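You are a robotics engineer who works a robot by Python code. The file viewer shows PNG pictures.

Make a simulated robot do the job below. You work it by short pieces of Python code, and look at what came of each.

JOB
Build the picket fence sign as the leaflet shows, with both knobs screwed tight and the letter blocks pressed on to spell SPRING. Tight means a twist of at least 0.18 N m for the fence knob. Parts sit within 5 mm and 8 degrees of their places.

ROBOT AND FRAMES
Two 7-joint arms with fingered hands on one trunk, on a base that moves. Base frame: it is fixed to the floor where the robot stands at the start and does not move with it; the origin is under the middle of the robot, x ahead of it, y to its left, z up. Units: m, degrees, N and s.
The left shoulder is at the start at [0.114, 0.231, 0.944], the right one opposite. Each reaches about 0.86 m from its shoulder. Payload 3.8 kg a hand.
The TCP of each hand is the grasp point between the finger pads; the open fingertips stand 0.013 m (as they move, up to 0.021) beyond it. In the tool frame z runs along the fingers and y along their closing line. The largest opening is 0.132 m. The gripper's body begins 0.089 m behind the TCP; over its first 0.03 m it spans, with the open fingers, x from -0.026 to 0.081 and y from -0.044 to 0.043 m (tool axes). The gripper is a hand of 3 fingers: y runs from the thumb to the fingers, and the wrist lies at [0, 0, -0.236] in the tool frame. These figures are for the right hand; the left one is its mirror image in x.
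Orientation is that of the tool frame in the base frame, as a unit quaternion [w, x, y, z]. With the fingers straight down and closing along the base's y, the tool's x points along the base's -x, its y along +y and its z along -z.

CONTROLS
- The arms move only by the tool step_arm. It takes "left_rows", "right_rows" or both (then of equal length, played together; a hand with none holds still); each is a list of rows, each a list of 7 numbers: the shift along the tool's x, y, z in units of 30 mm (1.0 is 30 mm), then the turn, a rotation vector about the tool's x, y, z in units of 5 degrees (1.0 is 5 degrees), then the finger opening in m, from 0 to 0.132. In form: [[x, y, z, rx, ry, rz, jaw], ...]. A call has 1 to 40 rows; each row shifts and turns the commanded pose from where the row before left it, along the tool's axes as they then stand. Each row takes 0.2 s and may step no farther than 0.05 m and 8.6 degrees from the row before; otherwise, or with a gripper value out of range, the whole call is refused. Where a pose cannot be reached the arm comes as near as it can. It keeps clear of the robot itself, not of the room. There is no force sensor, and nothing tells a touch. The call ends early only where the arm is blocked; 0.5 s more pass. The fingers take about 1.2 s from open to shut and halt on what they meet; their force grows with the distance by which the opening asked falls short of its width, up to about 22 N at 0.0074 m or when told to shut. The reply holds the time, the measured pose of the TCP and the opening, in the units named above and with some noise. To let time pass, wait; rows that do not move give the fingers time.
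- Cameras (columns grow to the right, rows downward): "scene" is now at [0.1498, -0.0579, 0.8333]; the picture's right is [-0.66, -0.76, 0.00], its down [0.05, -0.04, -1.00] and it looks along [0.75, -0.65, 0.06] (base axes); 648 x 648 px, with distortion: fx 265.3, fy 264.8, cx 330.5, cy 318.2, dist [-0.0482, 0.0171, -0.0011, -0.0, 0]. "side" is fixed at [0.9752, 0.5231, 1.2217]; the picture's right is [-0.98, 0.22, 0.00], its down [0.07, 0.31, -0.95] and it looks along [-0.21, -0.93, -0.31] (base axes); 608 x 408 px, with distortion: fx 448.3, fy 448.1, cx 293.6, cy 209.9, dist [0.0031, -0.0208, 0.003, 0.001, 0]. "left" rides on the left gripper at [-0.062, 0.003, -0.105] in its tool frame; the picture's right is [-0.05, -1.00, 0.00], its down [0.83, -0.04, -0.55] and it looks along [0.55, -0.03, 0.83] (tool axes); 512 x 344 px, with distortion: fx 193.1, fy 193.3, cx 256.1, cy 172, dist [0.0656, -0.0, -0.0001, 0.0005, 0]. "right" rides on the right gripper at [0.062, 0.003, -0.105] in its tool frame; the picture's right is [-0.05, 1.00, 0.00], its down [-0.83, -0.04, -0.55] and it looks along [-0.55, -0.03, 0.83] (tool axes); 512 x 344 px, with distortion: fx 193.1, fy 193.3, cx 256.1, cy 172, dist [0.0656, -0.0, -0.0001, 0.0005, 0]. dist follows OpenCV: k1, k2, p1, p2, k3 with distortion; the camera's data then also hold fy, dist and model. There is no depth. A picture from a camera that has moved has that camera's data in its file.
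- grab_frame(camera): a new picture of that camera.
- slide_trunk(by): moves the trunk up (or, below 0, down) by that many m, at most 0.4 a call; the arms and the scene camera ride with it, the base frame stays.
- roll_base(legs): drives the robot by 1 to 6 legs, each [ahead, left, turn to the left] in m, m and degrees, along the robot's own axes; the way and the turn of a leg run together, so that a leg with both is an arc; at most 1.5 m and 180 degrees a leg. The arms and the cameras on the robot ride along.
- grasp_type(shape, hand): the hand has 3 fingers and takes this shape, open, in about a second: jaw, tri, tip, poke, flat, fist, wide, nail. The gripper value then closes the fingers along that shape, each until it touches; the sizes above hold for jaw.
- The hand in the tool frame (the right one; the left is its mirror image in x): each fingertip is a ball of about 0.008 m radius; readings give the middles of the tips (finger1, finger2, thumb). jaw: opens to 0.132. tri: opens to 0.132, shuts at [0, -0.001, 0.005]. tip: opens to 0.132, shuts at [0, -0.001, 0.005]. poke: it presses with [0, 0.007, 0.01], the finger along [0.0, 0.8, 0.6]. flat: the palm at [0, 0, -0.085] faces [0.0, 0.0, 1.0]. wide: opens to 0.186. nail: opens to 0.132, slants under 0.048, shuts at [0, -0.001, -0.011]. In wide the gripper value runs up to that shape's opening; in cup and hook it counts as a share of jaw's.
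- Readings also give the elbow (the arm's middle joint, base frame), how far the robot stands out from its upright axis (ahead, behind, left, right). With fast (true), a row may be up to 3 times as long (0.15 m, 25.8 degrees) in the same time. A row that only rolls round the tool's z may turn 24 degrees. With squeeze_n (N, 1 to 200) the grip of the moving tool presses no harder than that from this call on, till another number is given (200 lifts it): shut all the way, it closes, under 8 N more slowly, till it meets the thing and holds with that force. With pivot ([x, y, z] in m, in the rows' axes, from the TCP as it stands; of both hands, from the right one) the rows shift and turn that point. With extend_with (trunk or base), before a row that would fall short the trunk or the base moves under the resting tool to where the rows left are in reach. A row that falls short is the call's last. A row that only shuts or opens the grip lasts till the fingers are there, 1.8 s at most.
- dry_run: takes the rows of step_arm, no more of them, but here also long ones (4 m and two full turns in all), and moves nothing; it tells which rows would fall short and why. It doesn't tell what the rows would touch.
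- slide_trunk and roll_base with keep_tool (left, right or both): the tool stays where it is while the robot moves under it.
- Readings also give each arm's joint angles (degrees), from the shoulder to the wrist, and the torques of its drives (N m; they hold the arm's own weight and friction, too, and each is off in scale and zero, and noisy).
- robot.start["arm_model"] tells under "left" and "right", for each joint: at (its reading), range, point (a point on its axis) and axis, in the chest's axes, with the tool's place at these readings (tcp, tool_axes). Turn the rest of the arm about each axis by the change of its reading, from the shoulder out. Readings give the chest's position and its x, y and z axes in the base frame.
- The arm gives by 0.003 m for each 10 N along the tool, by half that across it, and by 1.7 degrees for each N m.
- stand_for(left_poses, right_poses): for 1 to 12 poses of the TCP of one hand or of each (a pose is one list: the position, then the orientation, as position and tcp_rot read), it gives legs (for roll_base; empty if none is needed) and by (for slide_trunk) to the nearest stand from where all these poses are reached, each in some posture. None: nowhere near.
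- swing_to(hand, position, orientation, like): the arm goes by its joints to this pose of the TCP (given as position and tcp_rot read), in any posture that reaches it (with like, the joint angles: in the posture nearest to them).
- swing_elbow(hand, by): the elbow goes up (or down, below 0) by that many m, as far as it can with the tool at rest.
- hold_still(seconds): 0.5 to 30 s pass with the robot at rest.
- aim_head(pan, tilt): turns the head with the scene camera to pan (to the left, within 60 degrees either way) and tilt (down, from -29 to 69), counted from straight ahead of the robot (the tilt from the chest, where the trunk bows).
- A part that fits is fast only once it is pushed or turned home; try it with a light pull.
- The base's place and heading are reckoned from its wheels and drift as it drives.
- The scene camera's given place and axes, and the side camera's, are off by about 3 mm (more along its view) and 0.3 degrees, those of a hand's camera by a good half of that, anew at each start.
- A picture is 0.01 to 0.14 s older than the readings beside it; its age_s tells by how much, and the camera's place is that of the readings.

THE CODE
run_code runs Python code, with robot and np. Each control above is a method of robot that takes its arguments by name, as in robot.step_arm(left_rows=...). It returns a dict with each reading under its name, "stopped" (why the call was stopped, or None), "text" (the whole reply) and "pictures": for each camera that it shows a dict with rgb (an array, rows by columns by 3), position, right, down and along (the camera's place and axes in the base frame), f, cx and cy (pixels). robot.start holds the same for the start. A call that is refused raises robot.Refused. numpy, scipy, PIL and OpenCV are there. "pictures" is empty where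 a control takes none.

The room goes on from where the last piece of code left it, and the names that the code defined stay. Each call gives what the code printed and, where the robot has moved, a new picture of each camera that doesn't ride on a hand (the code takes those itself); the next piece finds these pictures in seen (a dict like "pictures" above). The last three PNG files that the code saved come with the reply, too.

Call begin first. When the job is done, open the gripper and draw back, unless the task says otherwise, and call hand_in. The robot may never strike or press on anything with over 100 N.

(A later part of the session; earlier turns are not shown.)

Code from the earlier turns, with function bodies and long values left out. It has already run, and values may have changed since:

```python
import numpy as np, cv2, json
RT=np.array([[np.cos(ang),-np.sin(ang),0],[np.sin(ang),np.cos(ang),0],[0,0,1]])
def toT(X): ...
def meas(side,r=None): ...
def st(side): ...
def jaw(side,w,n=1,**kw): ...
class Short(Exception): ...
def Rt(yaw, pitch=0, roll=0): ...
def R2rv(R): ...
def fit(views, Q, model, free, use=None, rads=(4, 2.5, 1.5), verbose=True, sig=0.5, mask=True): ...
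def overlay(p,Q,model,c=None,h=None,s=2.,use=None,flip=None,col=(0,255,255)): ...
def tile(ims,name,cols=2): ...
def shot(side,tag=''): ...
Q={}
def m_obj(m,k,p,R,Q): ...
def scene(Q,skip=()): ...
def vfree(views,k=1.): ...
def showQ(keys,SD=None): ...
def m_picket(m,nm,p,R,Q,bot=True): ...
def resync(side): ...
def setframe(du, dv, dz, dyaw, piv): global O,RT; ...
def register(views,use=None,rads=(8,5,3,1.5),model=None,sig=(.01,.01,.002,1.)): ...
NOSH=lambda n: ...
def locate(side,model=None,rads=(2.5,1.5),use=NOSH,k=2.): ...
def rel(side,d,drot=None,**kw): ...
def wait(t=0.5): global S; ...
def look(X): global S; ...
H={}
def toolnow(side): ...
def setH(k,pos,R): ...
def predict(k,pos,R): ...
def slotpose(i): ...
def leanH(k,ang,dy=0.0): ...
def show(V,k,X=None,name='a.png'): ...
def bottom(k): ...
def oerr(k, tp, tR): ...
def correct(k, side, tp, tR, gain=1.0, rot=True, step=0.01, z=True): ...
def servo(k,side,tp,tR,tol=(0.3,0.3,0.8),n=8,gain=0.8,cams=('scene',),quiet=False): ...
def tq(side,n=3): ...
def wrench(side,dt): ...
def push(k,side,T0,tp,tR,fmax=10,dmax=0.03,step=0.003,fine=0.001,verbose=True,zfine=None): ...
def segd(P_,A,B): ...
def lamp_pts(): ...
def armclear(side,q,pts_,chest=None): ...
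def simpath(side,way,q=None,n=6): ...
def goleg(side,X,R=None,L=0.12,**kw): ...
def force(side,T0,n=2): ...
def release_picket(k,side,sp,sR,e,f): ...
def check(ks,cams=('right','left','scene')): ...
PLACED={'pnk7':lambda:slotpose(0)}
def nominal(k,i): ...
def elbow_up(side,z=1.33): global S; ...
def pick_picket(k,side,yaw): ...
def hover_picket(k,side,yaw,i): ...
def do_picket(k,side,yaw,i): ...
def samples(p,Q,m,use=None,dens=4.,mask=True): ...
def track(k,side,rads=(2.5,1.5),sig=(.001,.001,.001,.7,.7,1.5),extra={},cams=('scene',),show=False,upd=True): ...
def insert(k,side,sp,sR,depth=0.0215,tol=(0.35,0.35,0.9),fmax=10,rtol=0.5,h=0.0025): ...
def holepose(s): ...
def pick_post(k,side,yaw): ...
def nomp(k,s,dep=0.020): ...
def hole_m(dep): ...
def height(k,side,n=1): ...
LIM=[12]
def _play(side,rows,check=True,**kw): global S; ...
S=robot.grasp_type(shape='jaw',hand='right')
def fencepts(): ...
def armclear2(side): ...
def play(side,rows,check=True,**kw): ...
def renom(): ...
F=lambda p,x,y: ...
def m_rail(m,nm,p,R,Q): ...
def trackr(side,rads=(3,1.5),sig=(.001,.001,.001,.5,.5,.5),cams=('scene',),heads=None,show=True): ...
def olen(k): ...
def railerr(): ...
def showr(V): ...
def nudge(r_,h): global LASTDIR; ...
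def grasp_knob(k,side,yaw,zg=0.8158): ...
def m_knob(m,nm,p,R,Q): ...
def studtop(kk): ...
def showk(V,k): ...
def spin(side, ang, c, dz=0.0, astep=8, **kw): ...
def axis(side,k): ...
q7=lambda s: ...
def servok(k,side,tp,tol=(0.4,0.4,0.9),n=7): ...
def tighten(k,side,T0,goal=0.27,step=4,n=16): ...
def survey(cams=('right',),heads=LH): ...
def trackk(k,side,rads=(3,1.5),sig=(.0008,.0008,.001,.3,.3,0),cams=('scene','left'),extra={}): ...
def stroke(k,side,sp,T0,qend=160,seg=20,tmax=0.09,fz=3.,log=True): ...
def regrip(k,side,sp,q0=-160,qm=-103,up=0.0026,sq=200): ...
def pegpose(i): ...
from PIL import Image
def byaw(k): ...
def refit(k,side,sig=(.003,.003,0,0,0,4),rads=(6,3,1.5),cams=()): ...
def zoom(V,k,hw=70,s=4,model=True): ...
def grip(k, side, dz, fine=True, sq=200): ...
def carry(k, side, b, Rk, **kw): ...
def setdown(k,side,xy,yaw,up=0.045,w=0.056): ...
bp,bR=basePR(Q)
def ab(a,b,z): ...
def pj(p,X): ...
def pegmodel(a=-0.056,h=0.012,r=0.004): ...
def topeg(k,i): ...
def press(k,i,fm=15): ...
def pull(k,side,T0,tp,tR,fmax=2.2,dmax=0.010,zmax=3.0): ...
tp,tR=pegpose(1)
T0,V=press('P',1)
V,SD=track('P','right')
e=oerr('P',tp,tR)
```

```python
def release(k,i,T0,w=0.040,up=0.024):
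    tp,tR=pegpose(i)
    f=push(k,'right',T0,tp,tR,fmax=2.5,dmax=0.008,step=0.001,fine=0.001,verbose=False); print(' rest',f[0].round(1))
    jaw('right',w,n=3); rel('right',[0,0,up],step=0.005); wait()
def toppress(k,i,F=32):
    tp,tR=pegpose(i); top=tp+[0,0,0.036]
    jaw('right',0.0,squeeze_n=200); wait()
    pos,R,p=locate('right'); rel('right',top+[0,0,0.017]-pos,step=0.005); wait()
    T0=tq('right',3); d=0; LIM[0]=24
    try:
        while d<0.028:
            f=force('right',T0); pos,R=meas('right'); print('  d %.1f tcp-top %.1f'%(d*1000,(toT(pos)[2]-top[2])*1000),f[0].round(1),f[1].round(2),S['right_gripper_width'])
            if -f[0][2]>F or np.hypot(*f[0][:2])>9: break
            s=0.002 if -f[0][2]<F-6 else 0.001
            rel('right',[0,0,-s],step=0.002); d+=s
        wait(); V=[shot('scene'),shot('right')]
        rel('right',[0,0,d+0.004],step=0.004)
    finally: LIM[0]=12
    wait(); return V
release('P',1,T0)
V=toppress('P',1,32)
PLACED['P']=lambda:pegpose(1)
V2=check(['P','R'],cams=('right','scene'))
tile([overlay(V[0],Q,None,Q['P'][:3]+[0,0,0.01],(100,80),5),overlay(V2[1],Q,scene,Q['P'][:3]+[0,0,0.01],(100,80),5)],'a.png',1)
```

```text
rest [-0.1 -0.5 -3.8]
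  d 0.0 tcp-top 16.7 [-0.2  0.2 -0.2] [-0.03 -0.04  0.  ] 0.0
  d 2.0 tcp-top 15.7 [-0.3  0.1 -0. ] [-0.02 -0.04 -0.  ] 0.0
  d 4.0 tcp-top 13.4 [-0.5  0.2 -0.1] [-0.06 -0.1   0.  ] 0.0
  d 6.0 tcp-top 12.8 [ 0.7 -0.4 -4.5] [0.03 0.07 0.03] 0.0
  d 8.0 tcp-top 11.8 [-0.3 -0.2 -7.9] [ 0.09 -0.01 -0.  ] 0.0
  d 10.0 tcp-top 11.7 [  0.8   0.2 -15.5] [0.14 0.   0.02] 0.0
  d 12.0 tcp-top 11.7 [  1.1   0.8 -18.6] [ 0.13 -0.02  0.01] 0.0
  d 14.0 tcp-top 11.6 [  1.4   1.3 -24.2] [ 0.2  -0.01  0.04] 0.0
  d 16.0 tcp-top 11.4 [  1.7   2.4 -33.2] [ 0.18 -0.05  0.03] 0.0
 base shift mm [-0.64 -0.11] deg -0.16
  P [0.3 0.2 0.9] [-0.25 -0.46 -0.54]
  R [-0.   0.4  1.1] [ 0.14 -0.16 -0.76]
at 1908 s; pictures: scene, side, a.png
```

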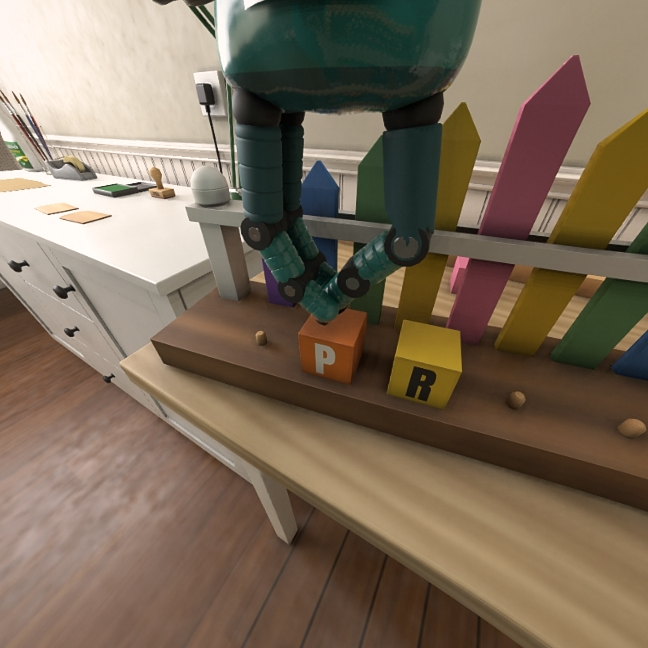

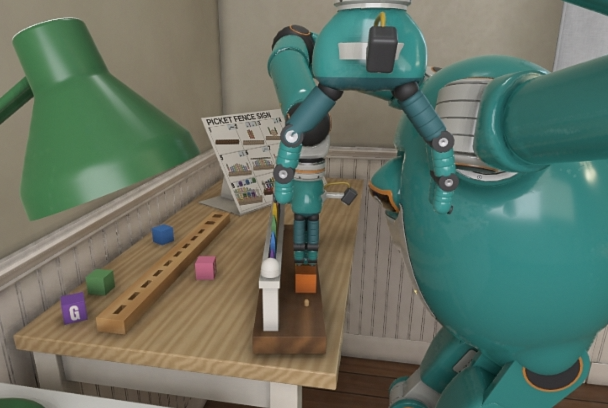

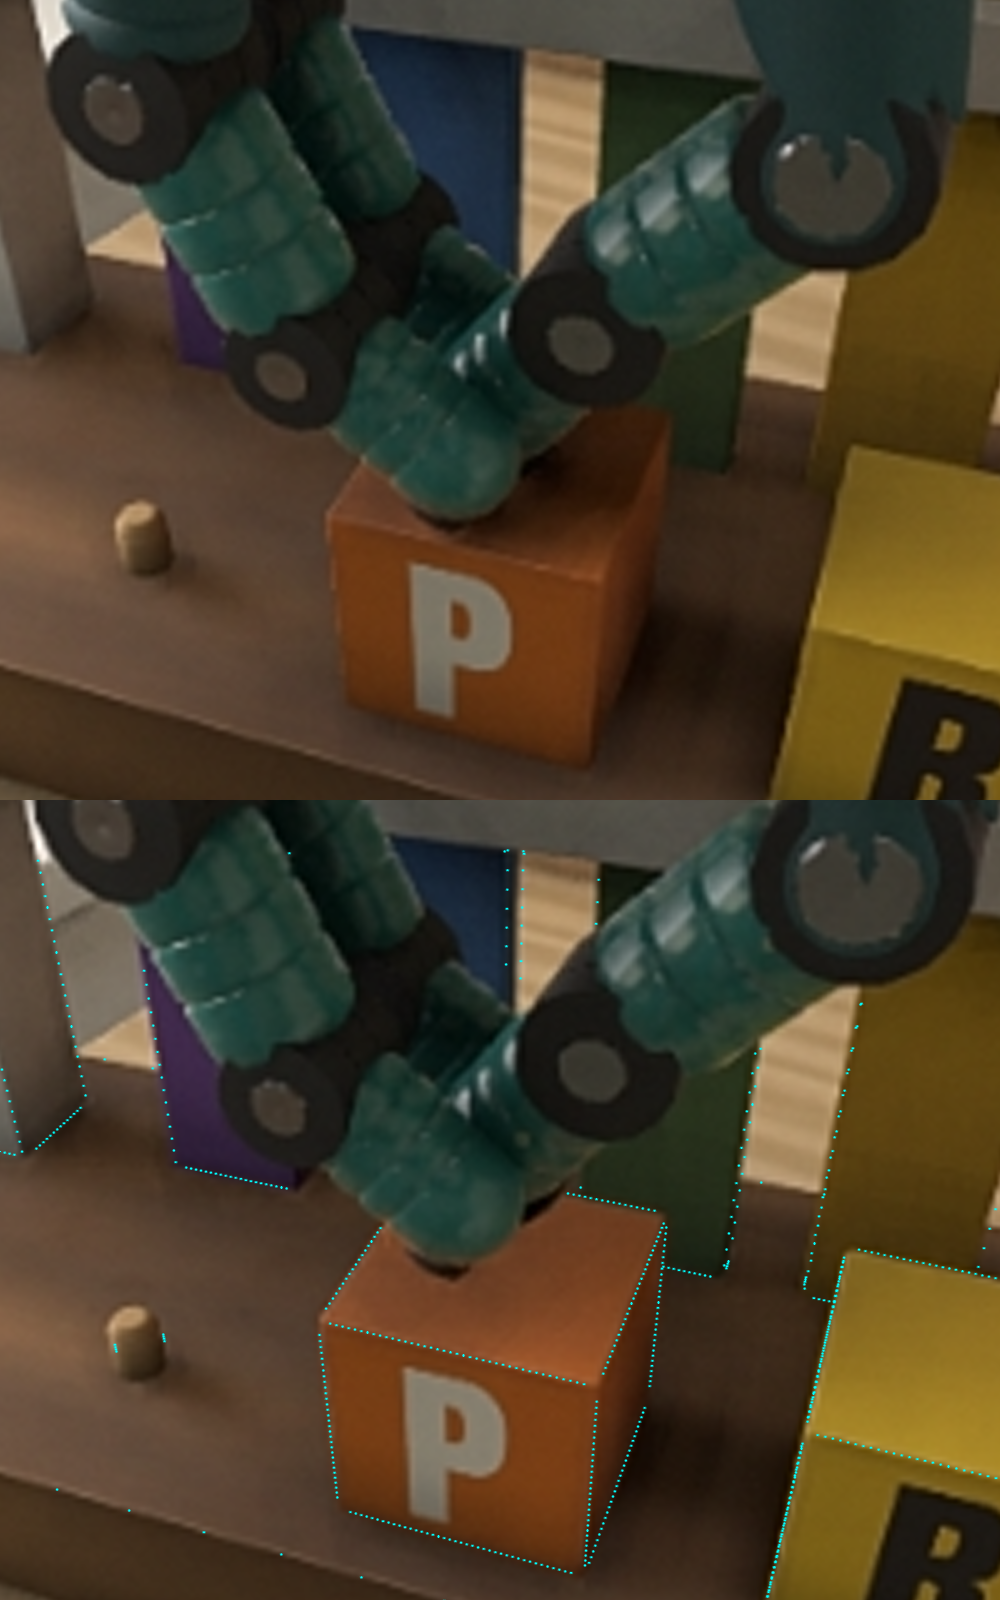

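```python
BASE0=np.array([0.1453,-0.2574,0.833,10.915,0,0]); Q['base']=np.r_[bp,10.915,0,0]; print(Q['base'])
def testpull(k,i,dz=0.001,w=0.042,sq=200,verbose=True):
    tp,tR=pegpose(i)
    jaw('right',w,n=3)
    pos,R,p=locate('right'); d=Q[k][:3]-pos; assert np.hypot(*d[:2])<0.02
    rel('right',d+[0,0,0.017],step=0.006); wait()
    pos,R,p=locate('right'); d=Q[k][:3]-pos
    T0=tq('right',2); rel('right',d-[0,0,dz],step=0.004); f=force('right',T0); print(' F at grip height',f[0].round(1)); assert abs(f[0][2])<4
    T0=tq('right',3)
    jaw('right',0.0,squeeze_n=sq); jaw('right',0.0,n=2); pos,R,p=locate('right'); setH(k,pos,R); track(k,'right'); print(' gripped',S['right_gripper_width'],oerr(k,tp,tR)[0].round(2))
    f=pull(k,'right',T0,tp,tR,dmax=0.006)
    return T0,f
T0,f=testpull('P',1)
```

```text
[ 0.1453 -0.2574  0.833  10.915   0.      0.    ]
 F at grip height [-1.1  0.6 -0.2]
 gripped 0.0318 [0.27 0.18 0.56]
  up 0.0 z 0.4 F [-0.2  0.6  1.8]
  up 0.6 z 0.6 F [-0.1  0.9 -0.4]
  up 1.2 z 2.9 F [ 0.1 -0.1  0.3]
  up 1.8 z 3.3 F [-0.   0.   0.3]
  after pull [ 0.22 -0.01  3.55]
at 1921 s; pictures: scene, side
```

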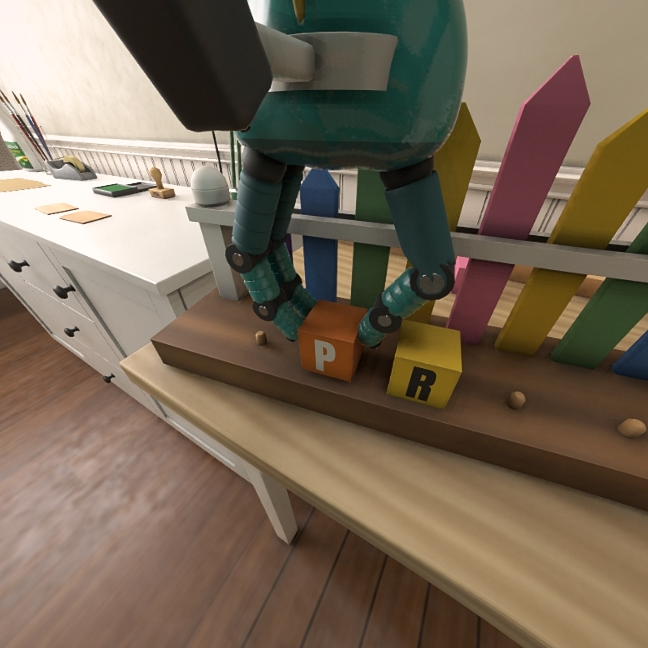

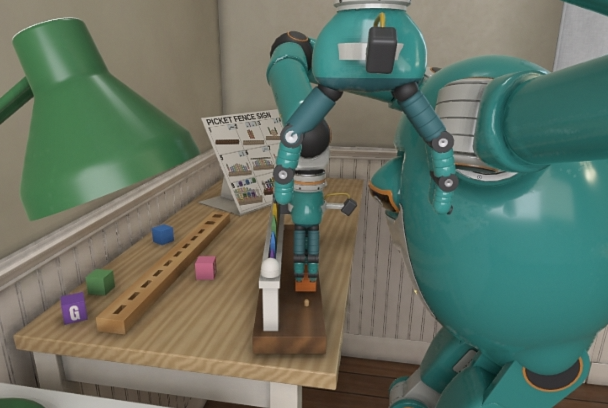

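```python
f=push('P','right',T0,tp,tR,fmax=15,dmax=0.012,step=0.0015,fine=0.001,verbose=False); wait(); print(f[0].round(1))
V,SD=track('P','right'); print(oerr('P',tp,tR))
jaw('right',0.040,n=3); rel('right',[0,0,0.005],step=0.003); wait()
def slip(k,i,sq=2,lift=0.005):
    tp,tR=pegpose(i); T0=tq('right',3)
    V=[shot('right'),shot('scene')]; fit(V,Q,scene,vfree(V,2),use=lambda n:n!=k and NOSH(n),rads=(3,1.5),verbose=False)
    fit(V,Q,scene,{k:[.001]*3+[1,1,1]},use=lambda n:n==k,rads=(3,1.5),verbose=False); e=oerr(k,tp,tR); print(' before',e[0].round(2),e[1].round(2))
    jaw('right',0.0,squeeze_n=sq); jaw('right',0.0,n=3); print(' w',S['right_gripper_width'])
    for j in range(int(round(lift/0.001))):
        rel('right',[0,0,0.001]); print('  ',force('right',T0)[0].round(1),round(toT(meas('right')[0])[2],4))
    V=[shot('right'),shot('scene')]; fit(V,Q,scene,vfree(V,2),use=lambda n:n!=k and NOSH(n),rads=(3,1.5),verbose=False)
    fit(V,Q,scene,{k:[.0005,.0005,.004]+[1,1,1]},use=lambda n:n==k,rads=(9,6,3,1.5),verbose=False); e=oerr(k,tp,tR); print(' after',e[0].round(2),e[1].round(2))
    return V,T0
V,T0=slip('P',1)
tile([overlay(V[1],Q,scene,Q['P'][:3]-[0,0,0.01],(100,70),5)],'a.png',1)
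```

```text
[  1.1   1.8 -17.8]
(array([0.5105, 0.1797, 0.2405]), array([-0.0366, -0.6796, -0.6087]))
 before [0.36 0.06 0.44] [-0.23 -0.63 -0.48]
 w 0.0327
   [-0.4 -1.5  0.1] 0.8657
   [ 0.1 -0.8  1.1] 0.8675
   [ 0.1 -0.5  0.6] 0.8697
   [ 0.2 -0.6  0.9] 0.8696
   [-0.4  1.   0.6] 0.8723
 after [-0.18  0.47  4.99] [ 0.53 -1.21 -0.98]
at 1941 s; pictures: scene, side, a.png
```

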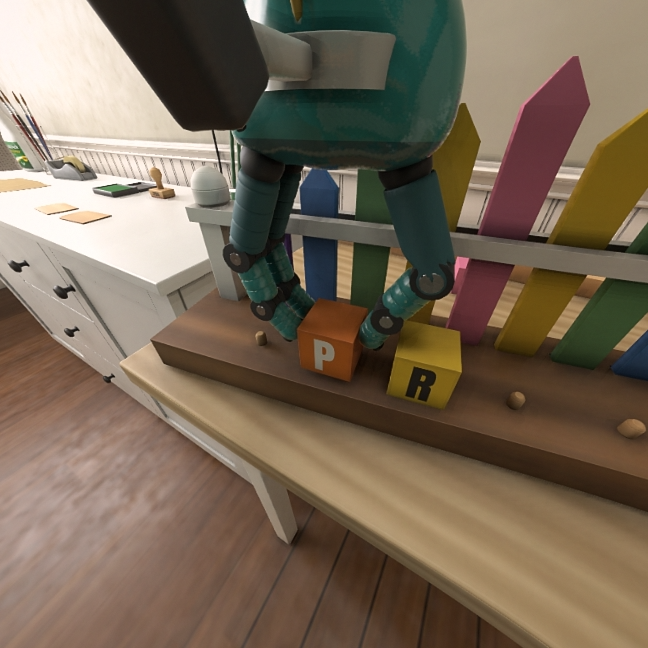

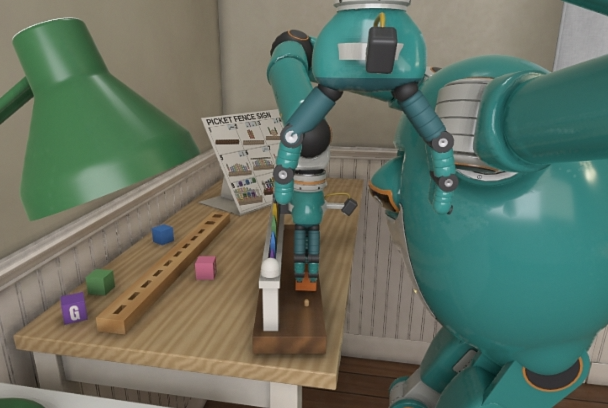

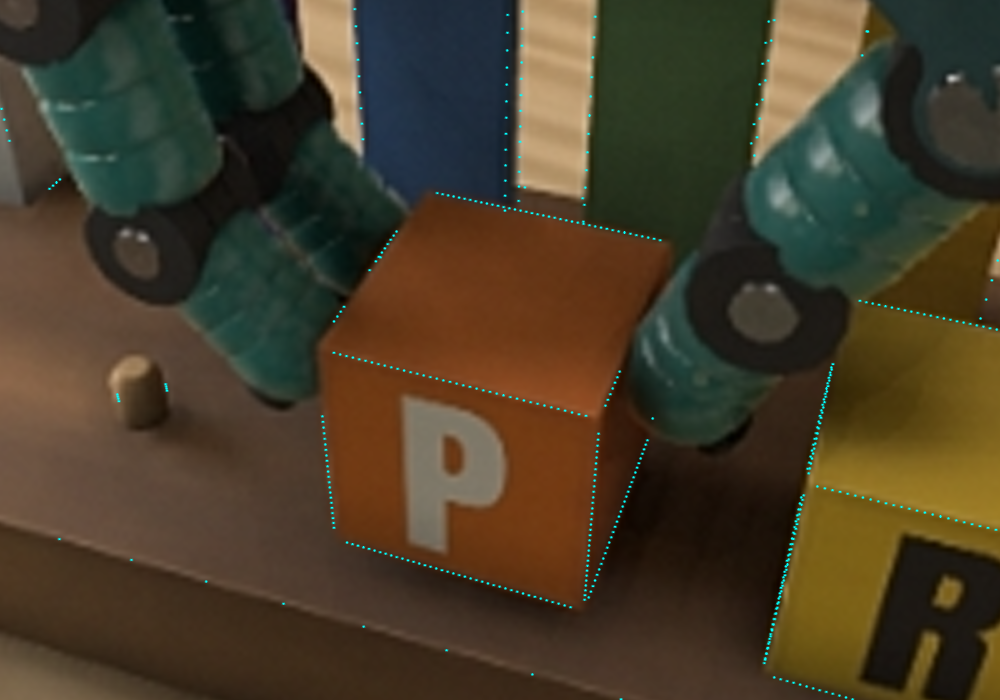

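```python
rel('right',[0,0,-0.0045],step=0.002); f=force('right',T0); print(f[0].round(1))
jaw('right',0.040,n=3,squeeze_n=200); rel('right',[0,0,0.03],step=0.005); wait()
Q['P']=np.r_[pegpose(1)[0]+[0,0,0.036],0,0,10.5]
look(ab(-0.056,0.05,0.86))
def togrip(k,dz,w=0.040,sh=0.):
    jaw('right',w,n=2)
    pos,R,p=locate('right'); d=Q[k][:3]+bR[:,1]*sh-pos
    rel('right',[d[0],d[1],0],step=0.015); rel('right',[0,0,d[2]+0.017],step=0.006); wait()
    for j in range(2):
        pos,R,p=locate('right'); d=Q[k][:3]+bR[:,1]*sh-pos
        if np.hypot(*d[:2])<0.0007: break
        rel('right',[d[0],d[1],0]); wait()
    T0=tq('right',2); rel('right',[0,0,d[2]-dz],step=0.003); f=force('right',T0); pos,R,p=locate('right'); print(' at grip height',f[0].round(1),((pos-Q[k][:3])@bR*1000).round(1)); assert abs(f[0][2])<4
togrip('R',-0.001,w=0.041)
V,T0=slip('R',2,lift=0.004)
tile([overlay(V[1],Q,scene,Q['R'][:3]-[0,0,0.01],(100,70),5)],'a.png',1)
```

```text
[-0.7 -0.1 -0.6]
 at grip height [-0.4 -0.6 -1.1] [0.8 0.2 1.1]
 before [0.03 0.08 0.84] [ 0.09 -0.19 -0.58]
 w 0.0326
   [-1.   1.8  3.6] 0.8708
   [-0.1  0.6  3.7] 0.8733
   [-0.7  1.7  4.4] 0.8737
   [-0.1  1.2  2. ] 0.8755
 after [0.06 0.08 0.88] [ 0.05 -0.19 -0.72]
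at 1959 s; pictures: scene, side, a.png
```

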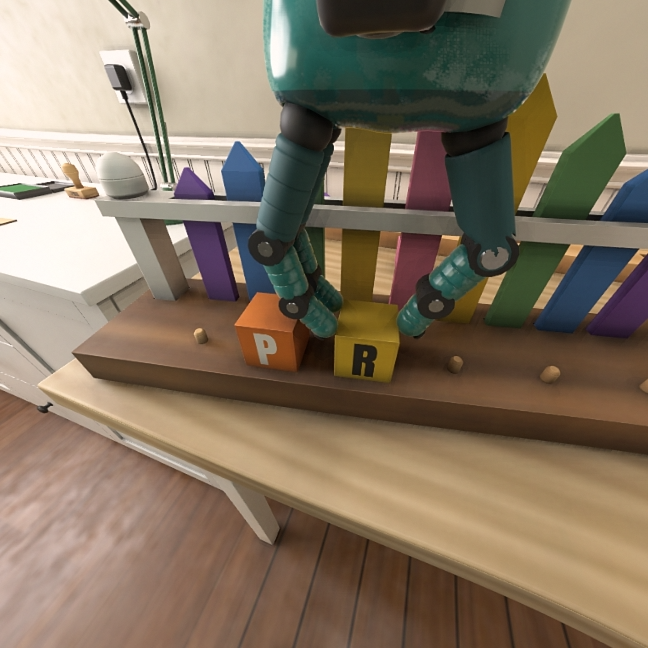

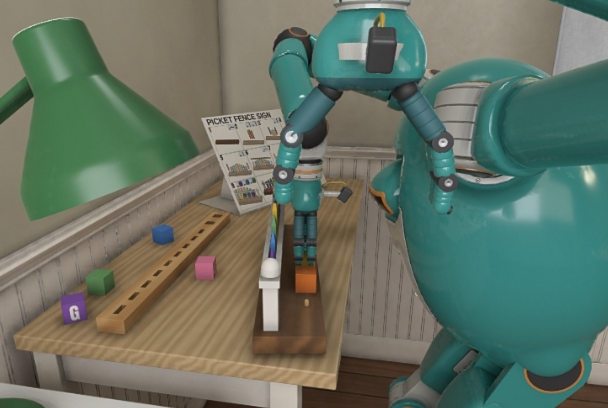

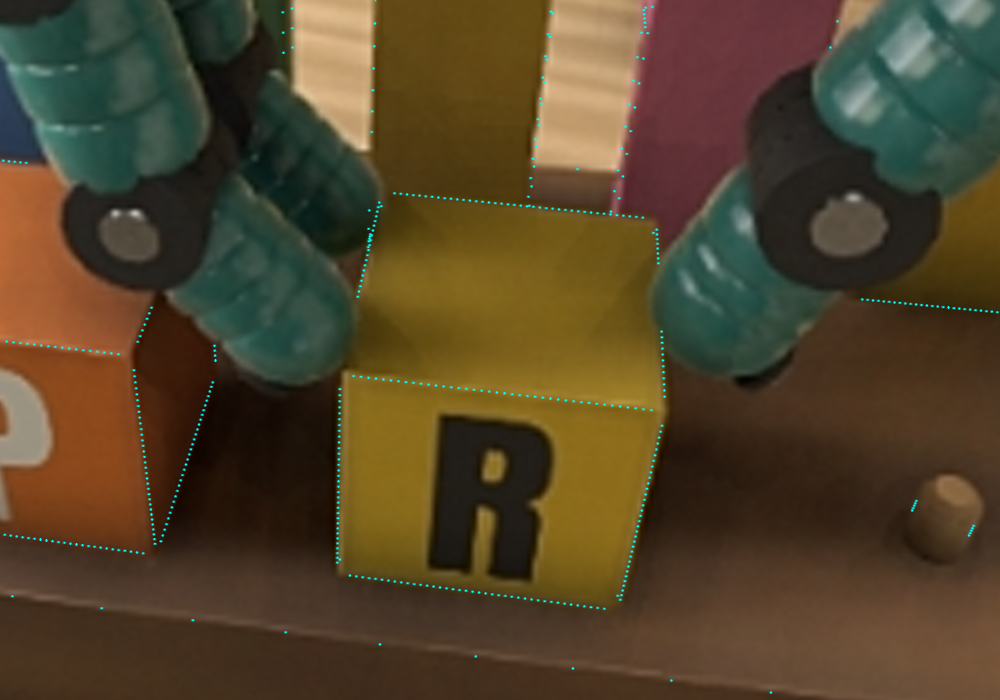

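```python
jaw('right',0.041,n=3,squeeze_n=200); rel('right',[0,0,0.025],step=0.005); wait()
look(ab(-0.056,0.08,0.86))
pos,R,p=locate('right'); d=Q['P'][:3]-pos; rel('right',[d[0],d[1],0],step=0.015)
def toppress(k,i,F=32,verbose=True):
    tp,tR=pegpose(i); top=tp+[0,0,0.036]
    jaw('right',0.0,squeeze_n=200); wait()
    pos,R,p=locate('right'); rel('right',top+[0,0,0.017]-pos,step=0.005); wait()
    T0=tq('right',3); d=0; LIM[0]=30
    try:
        while d<0.006+F/3000:
            f=force('right',T0); pos,R=meas('right')
            if verbose: print('  d %.1f tcp-top %.1f'%(d*1000,(toT(pos)[2]-top[2])*1000),((toT(pos)-top)@tR*1000)[:2].round(1),f[0].round(1),f[1].round(2))
            if -f[0][2]>F or np.hypot(*f[0][:2])>9: break
            s=0.002 if -f[0][2]<F-6 else 0.001
            rel('right',[0,0,-s],step=0.002); d+=s
        wait(); V=[shot('scene'),shot('right')]; print(' top press',force('right',T0)[0].round(1))
        rel('right',[0,0,d+0.004],step=0.004)
    finally: LIM[0]=12
    wait(); return V
Vp=toppress('P',1,47)
togrip('P',0.001,w=0.041)
V,T0=slip('P',1,lift=0.004)
tile([overlay(Vp[0],Q,None,Q['P'][:3]+[0,0,0.0],(100,70),5),overlay(V[1],Q,scene,Q['P'][:3]-[0,0,0.01],(100,70),5)],'a.png',1)
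```

```text
d 0.0 tcp-top 15.8 [-1.1 -0.3] [-0.2  0.2 -0.3] [-0.04 -0.03  0.  ]
  d 2.0 tcp-top 15.8 [-1.  -1.8] [-0.3  0.1 -0.1] [-0.02 -0.08 -0.  ]
  d 4.0 tcp-top 13.8 [-0.8 -0.1] [-0.4 -0.3 -0.1] [ 0.06 -0.09  0.  ]
  d 6.0 tcp-top 12.9 [-0.6  0.4] [-0.8 -2.1 -2.7] [ 0.31  0.07 -0.  ]
  d 8.0 tcp-top 12.6 [-0.6  0.8] [-1.8 -1.  -9.6] [ 0.01  0.15 -0.  ]
  d 10.0 tcp-top 12.5 [-0.6  0.8] [ -1.6  -0.6 -15.2] [0.07 0.18 0.  ]
  d 12.0 tcp-top 12.3 [-0.6  0.9] [ -1.2   1.4 -22.5] [-0.09  0.09 -0.02]
  d 14.0 tcp-top 13.0 [0.2 0.4] [ -1.1   0.8 -27.1] [ 0.13  0.13 -0.01]
  d 16.0 tcp-top 12.9 [0.3 0.3] [  0.   -1.  -30.1] [0.41 0.2  0.  ]
  d 18.0 tcp-top 12.7 [0.3 0.6] [  0.9   3.  -36.2] [ 0.09 -0.03 -0.  ]
  d 20.0 tcp-top 12.7 [0.3 0.6] [  2.2   1.1 -39.3] [0.48 0.05 0.01]
 top press [  2.4   2.7 -48.2]
 at grip height [-0.7 -0.4  0.4] [ 0.9  0.1 -0.3]
 before [0.14 0.   0.72] [-0.14 -0.42 -0.97]
 w 0.0342
   [-0.  -0.2  0.4] 0.8694
   [ 0.1 -0.9  1.7] 0.8694
   [ 0.2 -0.3  1.4] 0.8716
   [-0.4  0.6  0. ] 0.8724
 after [ 0.08 -0.    0.74] [-0.22 -0.38 -0.97]
at 1999 s; pictures: scene, side, a.png
```

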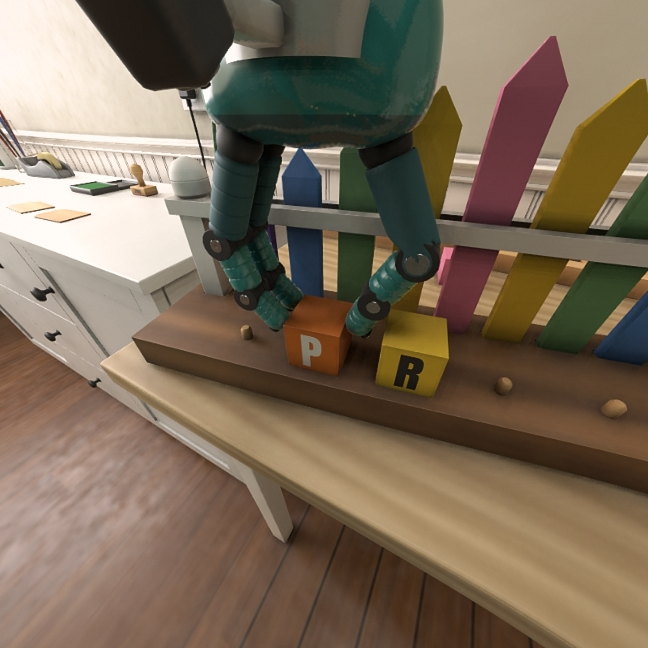

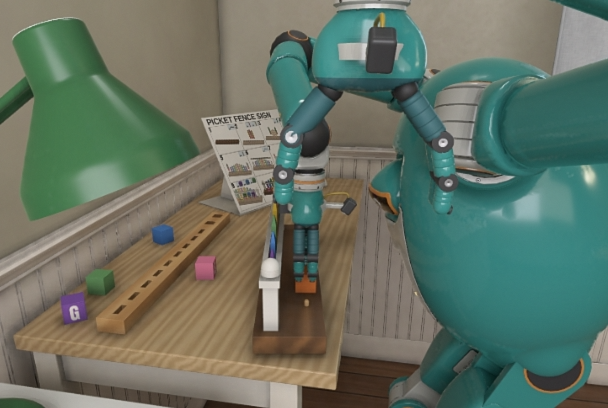

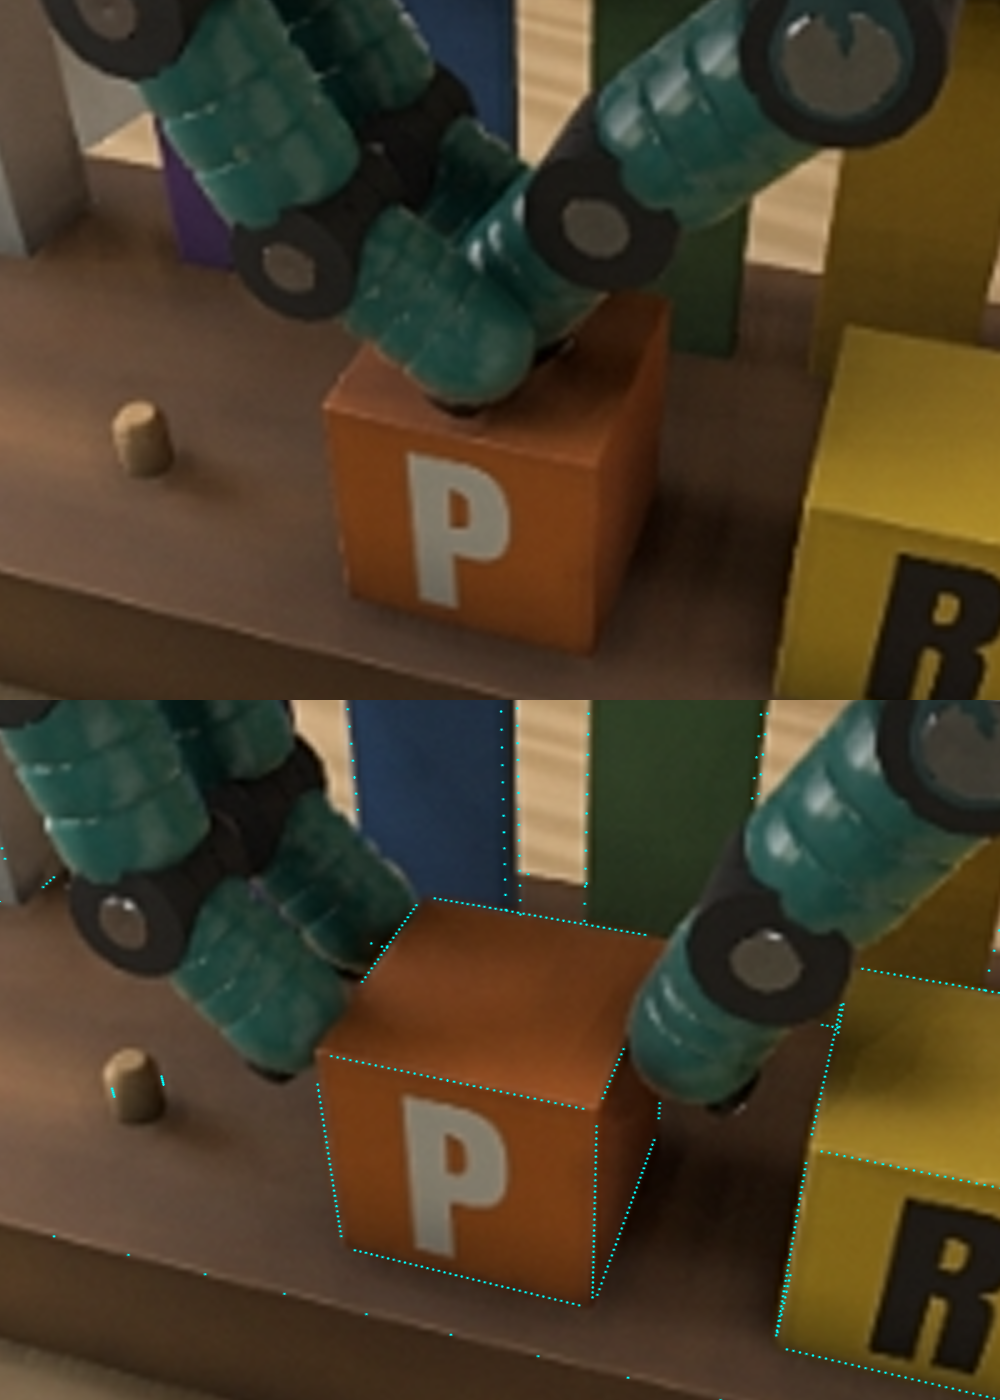

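```python
jaw('right',0.041,n=3,squeeze_n=200); rel('right',[0,0,-0.006],step=0.003); wait()
V,T0=slip('P',1,sq=3,lift=0.004)
```

```text
before [ 0.16 -0.01  0.71] [-0.16 -0.44 -1.01]
 w 0.0322
   [-0.3  0.   0.3] 0.867
   [ 0.1 -0.5  2.8] 0.8676
   [ 0.2 -0.3  2.9] 0.8678
   [-0.2  0.5  2.2] 0.8701
 after [0.19 0.06 0.7 ] [-0.07 -0.44 -0.96]
at 2009 s; pictures: scene, side
```

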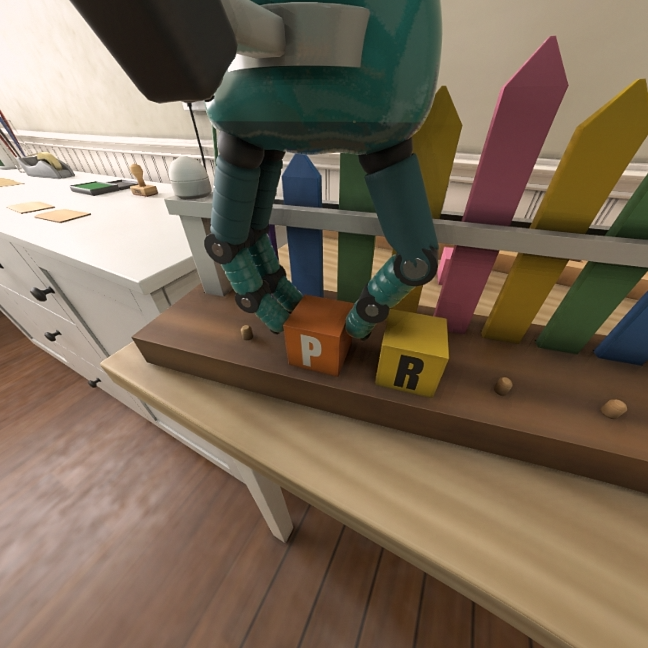

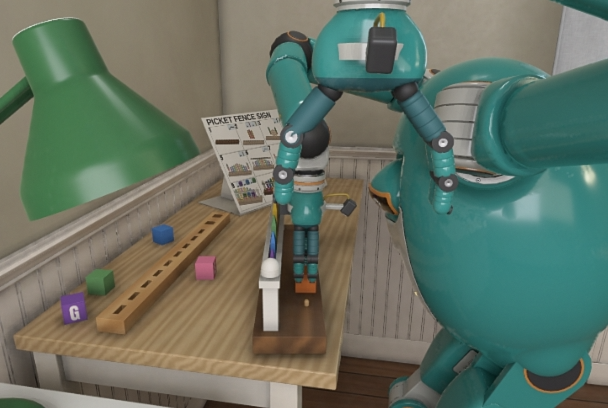

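```python
jaw('right',0.041,n=3,squeeze_n=200); rel('right',[0,0,0.025],step=0.005)
goleg('right',ab(-0.066,0.09,0.92),Rt(10.9),jaw=0.056); goleg('right',ab(-0.066,0.09,1.06)); st('right')
c=Q['S'][:3].copy(); look([0.25,-0.25,0.9])
goleg('right',[c[0]+0.005,c[1],1.06]); goleg('right',[c[0]+0.003,c[1],0.95]); goleg('right',[c[0],c[1],0.882],Rt(byaw('S')),step=0.02); wait(); st('right')
V2=grip('S','right',0.002,fine=False)
rel('right',[0,0,0.02],step=0.008); wait(); V3,SD=track('S','right',cams=()); print(H['S'][0].round(4), R2rv(H['S'][1]@np.diag([-1,1,-1])).round(2))
tile([overlay(V3[0],Q,scene,None,None,2)],'a.png',1)
```

```text
right T [ 0.0607 -0.1828  1.0623] err mm [-2.7 -1.3  2.3] deg [ 0.29 -0.15 -0.11] w 0.0541 q [141.5, 28.8, -79.1, 104.7, 121.6, -81.2, 4.5] elb [ 0.12 -0.48  1.33]
right T [ 0.2914 -0.2513  0.8814] err mm [-0.1 -0.  -0.6] deg [ 0.07 -0.22 -0.17] w 0.0542 q [117.5, 30.1, -93.7, 78.1, 103.9, -74.5, -29.9] elb [ 0.17 -0.52  1.19]
 refit S moved [-0.1 -0.3  0. ] [ 0.   0.  -0.1] | rel tool mm [ 0.1  0.6 45.8] yaw 10.9
 refit S moved [ 0.3 -0.2  0. ] [0.  0.  0.1] | rel tool mm [ 0.8  0.8 15.4] yaw 10.9
 F before grip [-0.9 -0.5  0.3]
 width 0.0316
 refit S moved [-0.1  1.   0.6] [-0.9 -0.3 -0.2] | rel tool mm [-0.2  1.6 -3.2] yaw 10.7
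[-0.0005  0.0015 -0.0028] [ 1.62 -0.32  0.52]
at 2029 s; pictures: scene, side, a.png
```

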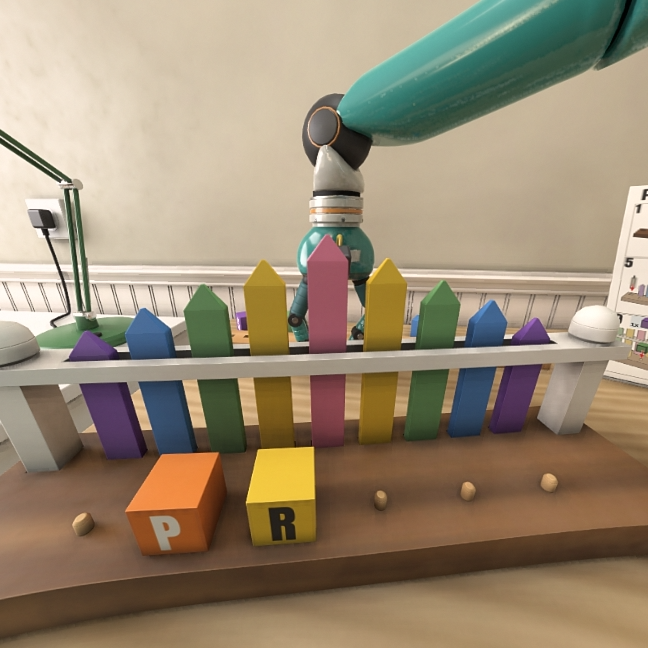

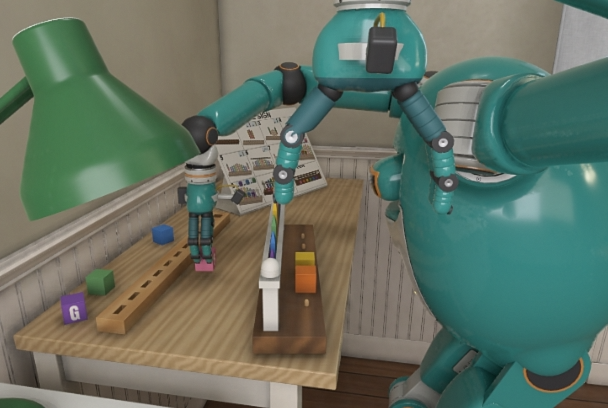

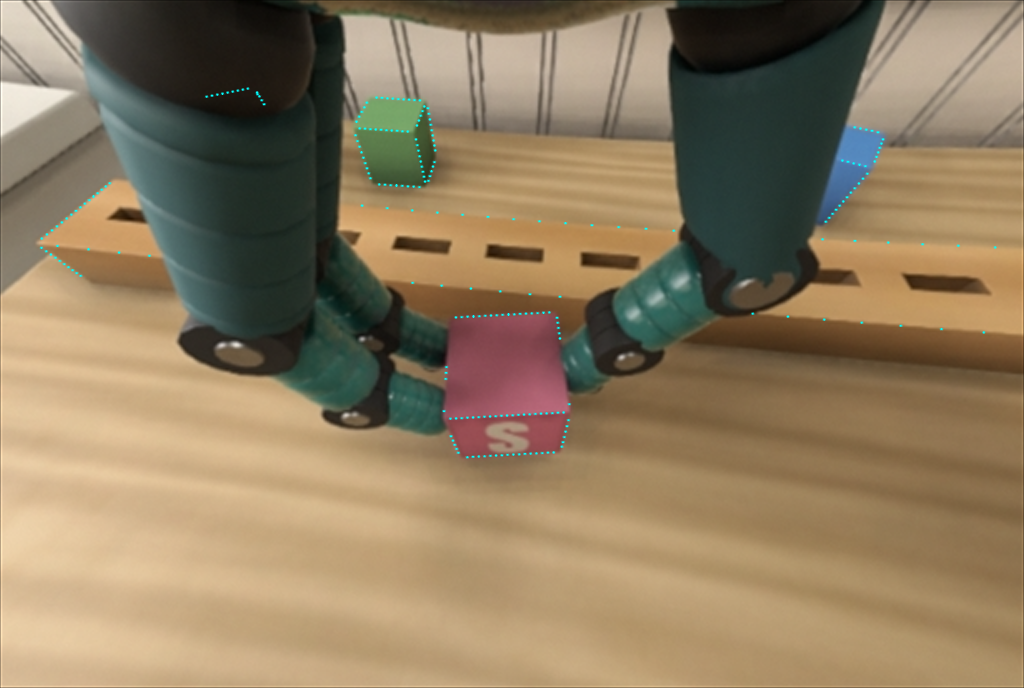

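```python
goleg('right',[0.295,-0.25,0.97],step=0.02); goleg('right',[0.28,-0.25,1.10]); goleg('right',[0.14,-0.21,1.11]); wait()
look([0.14,-0.21,1.0]); pu=shot('scene'); predict('S',toT(meas('right')[0]),RT.T@meas('right')[1])
im0=overlay(pu,Q,None,Q['S'][:3]-[0,0,0.02],(64,50),6)
goleg('right',ab(-0.068,0.15,1.08)); goleg('right',ab(-0.066,0.15,0.93),step=0.02)
V=topeg('S',0)
tile([im0,overlay(V[1],Q,scene,Q['S'][:3]-[0,0,0.02],(96,70),4)],'a.png',1)
```

```text
(array([-8.9142, -1.186 , 52.4808]), array([1.156 , 0.0116, 0.2809]))
(array([-1.8251,  0.1316, 35.4467]), array([ 0.1779,  0.1456, -0.3198]))
True (array([-0.2189, -0.1676, 13.6874]), array([ 0.2439,  0.0502, -0.0899]))
right T [ 0.0609 -0.1215  0.8788] err mm [-0.1 -1.3  0.4] deg [-0.07 -0.29  0.1 ] w 0.0314 q [132.2, 9.7, -95.2, 97.4, 106.8, -63.6, 8.9] elb [ 0.13 -0.39  1.24]
at 2048 s; pictures: scene, side, a.png
```

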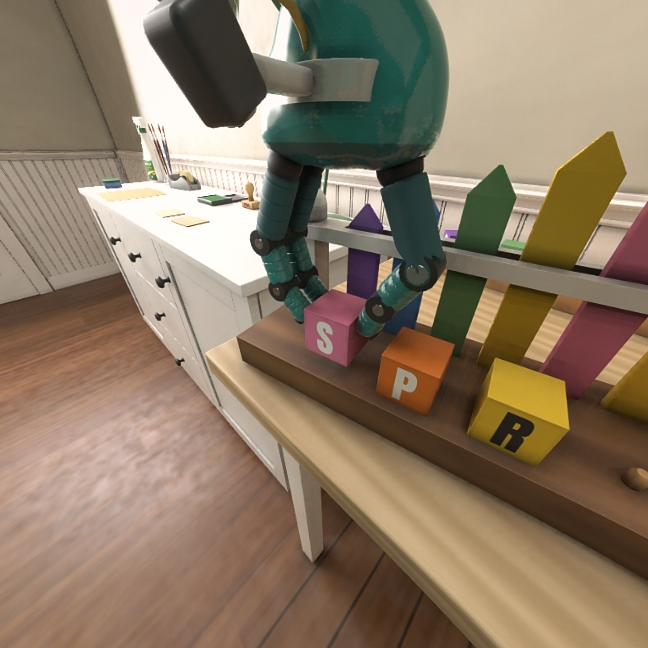

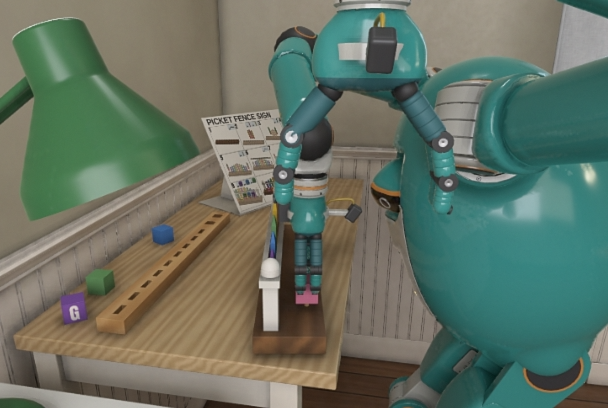

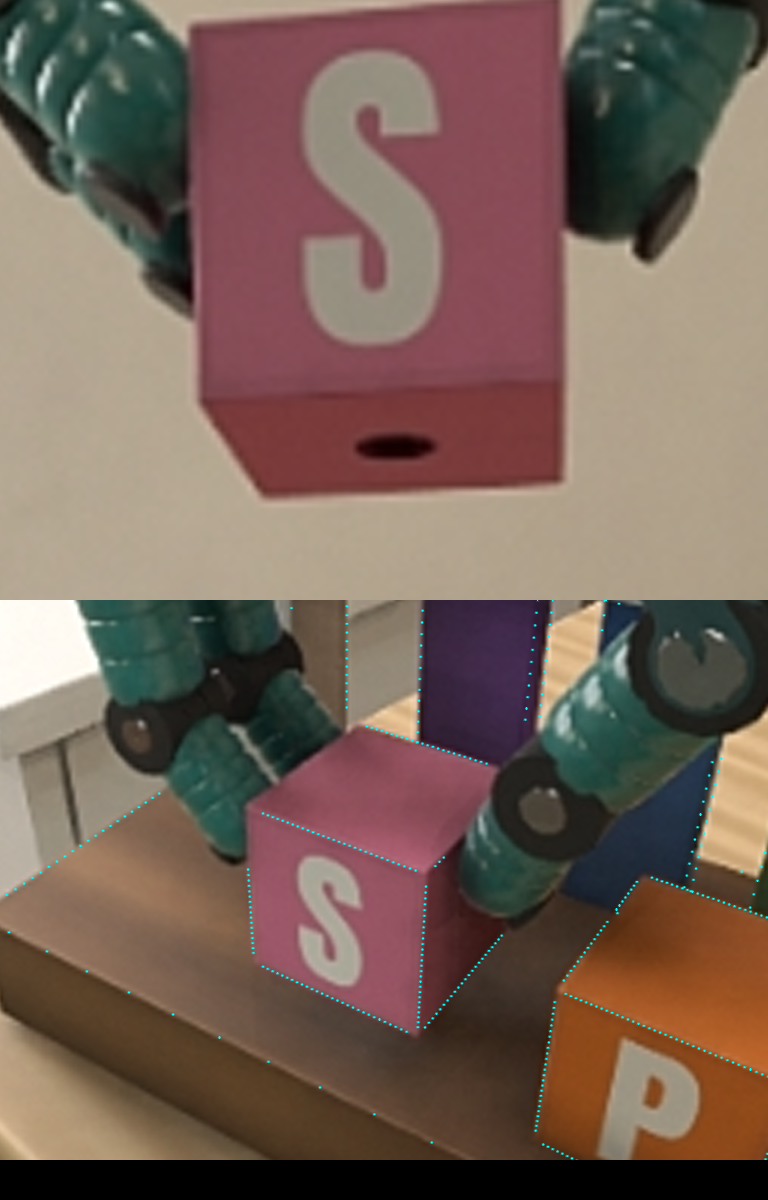

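```python
tp,tR=pegpose(0)
T0,V=press('S',0,16)
rel('right',[0,0,0.004],step=0.002); print(force('right',T0)[0].round(1))
jaw('right',0.041,n=3); wait()
pos,R,p=locate('right'); print(((pos-Q['S'][:3])@bR*1000).round(1))
V,T0=slip('S',0,sq=2.5,lift=0.004)
PLACED['S']=lambda:pegpose(0)
```

```text
d 0.0 z 14.0 F [-0.2  0.6 -0.3] [-0.14 -0.06  0.01]
  d 2.0 z 11.9 F [-0.3  0.3 -0.3] [-0.09 -0.05  0.01]
  d 4.0 z 11.0 F [-0.4  0.4 -0.4] [-0.1  -0.12 -0.01]
  d 6.0 z 7.4 F [ 0.4  1.2 -1.4] [-0.21 -0.1   0.  ]
  d 8.0 z 5.7 F [-0.2  0.4 -0.4] [-0.06 -0.17  0.  ]
  d 10.0 z 4.6 F [-0.2  0.5 -0.5] [-0.1  -0.14  0.  ]
  d 12.0 z 3.1 F [-0.5  0.3 -0.2] [-0.05 -0.18  0.  ]
  d 14.0 z 2.0 F [-0.1  0.5 -0.8] [-0.01 -0.22  0.  ]
  d 15.0 z 0.1 F [ 0.1 -0.  -2.5] [ 0.11 -0.21 -0.02]
  d 16.0 z -0.0 F [ 0.4  0.2 -6.3] [ 0.17 -0.12  0.  ]
 first stop [0.24 0.3  0.68] [ 0.1  -0.5  -0.09] [-0.0003  0.0007 -0.0038]
  d 0.0 z 0.3 F [ 0.4  1.1 -6.7] [-0.01 -0.14 -0.  ]
  d 1.0 z 0.2 F [ 0.4  0.5 -9.1] [ 0.13 -0.09  0.01]
  d 2.0 z -0.0 F [  0.6   0.9 -12.2] [ 0.14 -0.08 -0.  ]
  d 3.0 z -0.1 F [  0.8   1.3 -14.8] [ 0.14 -0.06 -0.  ]
  d 4.0 z -0.1 F [  0.7   1.9 -15.2] [ 0.01 -0.11 -0.01]
  d 5.0 z 0.4 F [  0.8   1.8 -17.8] [ 0.09 -0.11 -0.01]
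 pressed [0.26 0.31 0.64] [ 0.06 -0.47 -0.08] [-0.0003  0.0007 -0.0043]
[ 0.6  1.6 -9.8]
[-0.2  0.  -6.9]
 before [0.08 0.06 0.75] [-0.04 -0.38 -0.25]
 w 0.0337
   [-0.5  2.1  3.3] 0.8631
   [-0.3  1.8  4.1] 0.8638
   [-0.6  2.4  3.6] 0.8646
   [-0.3  1.6  4.2] 0.8651
 after [0.06 0.09 0.8 ] [ 0.05 -0.43 -0.13]
at 2076 s; pictures: scene, side
```

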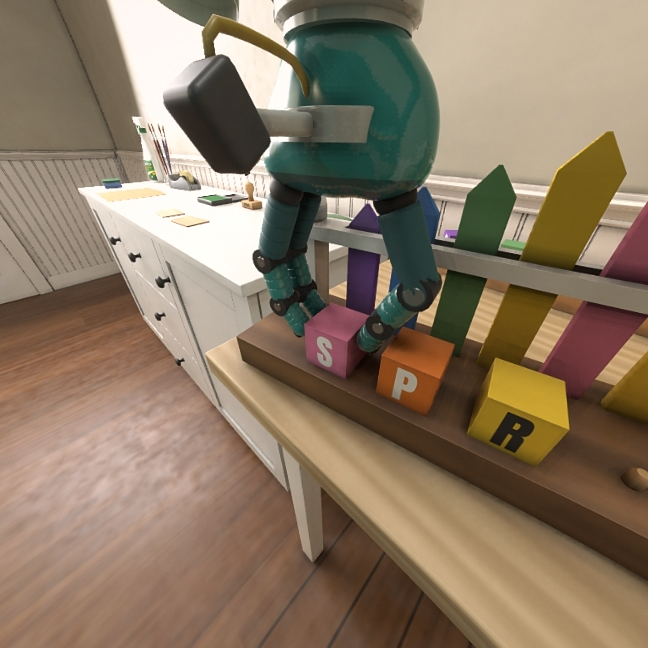

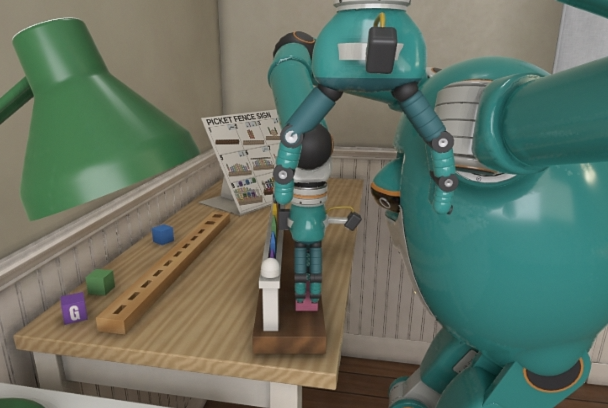

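```python
jaw('right',0.041,n=3,squeeze_n=200); rel('right',[0,0,0.03],step=0.005)
goleg('right',ab(-0.066,0.15,0.92),Rt(10.9),jaw=0.056); wait()
V=check(['S','P','R'],cams=('right','scene')); Q['base']=BASE0.copy(); Q['base'][:3]=bp
goleg('right',ab(-0.066,0.15,1.06)); goleg('right',[0.25,-0.28,1.07]); 
goleg('right',[0.40,-0.39,1.02],Rt(byaw('N')-90,-12)); wait(); st('right')
look([0.46,-0.35,0.88])
pos,R,V=refit('N','right'); ph=shot('scene')
tile([overlay(V[0],Q,scene,None,None,2.5)],'a.png',1)
Image.fromarray(ph['rgb']).resize((1296,1296),Image.LANCZOS).save('b.png')
```

```text
base shift mm [-0.52 -0.27] deg -0.03
  S [0.1 0.2 0.9] [-0.1  -0.21 -0.26]
  P [0.2 0.1 0.9] [-0.03 -0.23 -1.2 ]
  R [ 0.1 -0.1  0.9] [-0.31 -0.17 -0.99]
right T [ 0.3995 -0.3928  1.0224] err mm [-0.5 -2.8  2.4] deg [-0.29 -0.33 -0.2 ] w 0.0551 q [128.5, 45.3, -96.2, 71.5, 103.4, -83.1, -11.6] elb [ 0.15 -0.58  1.26]
 refit N moved [-0.4 -0.6  0. ] [ 0.   0.  -0.7] | rel tool mm [-22.6  16.5 193.9] yaw 63.0
at 2090 s; pictures: scene, side, a.png, b.png
```

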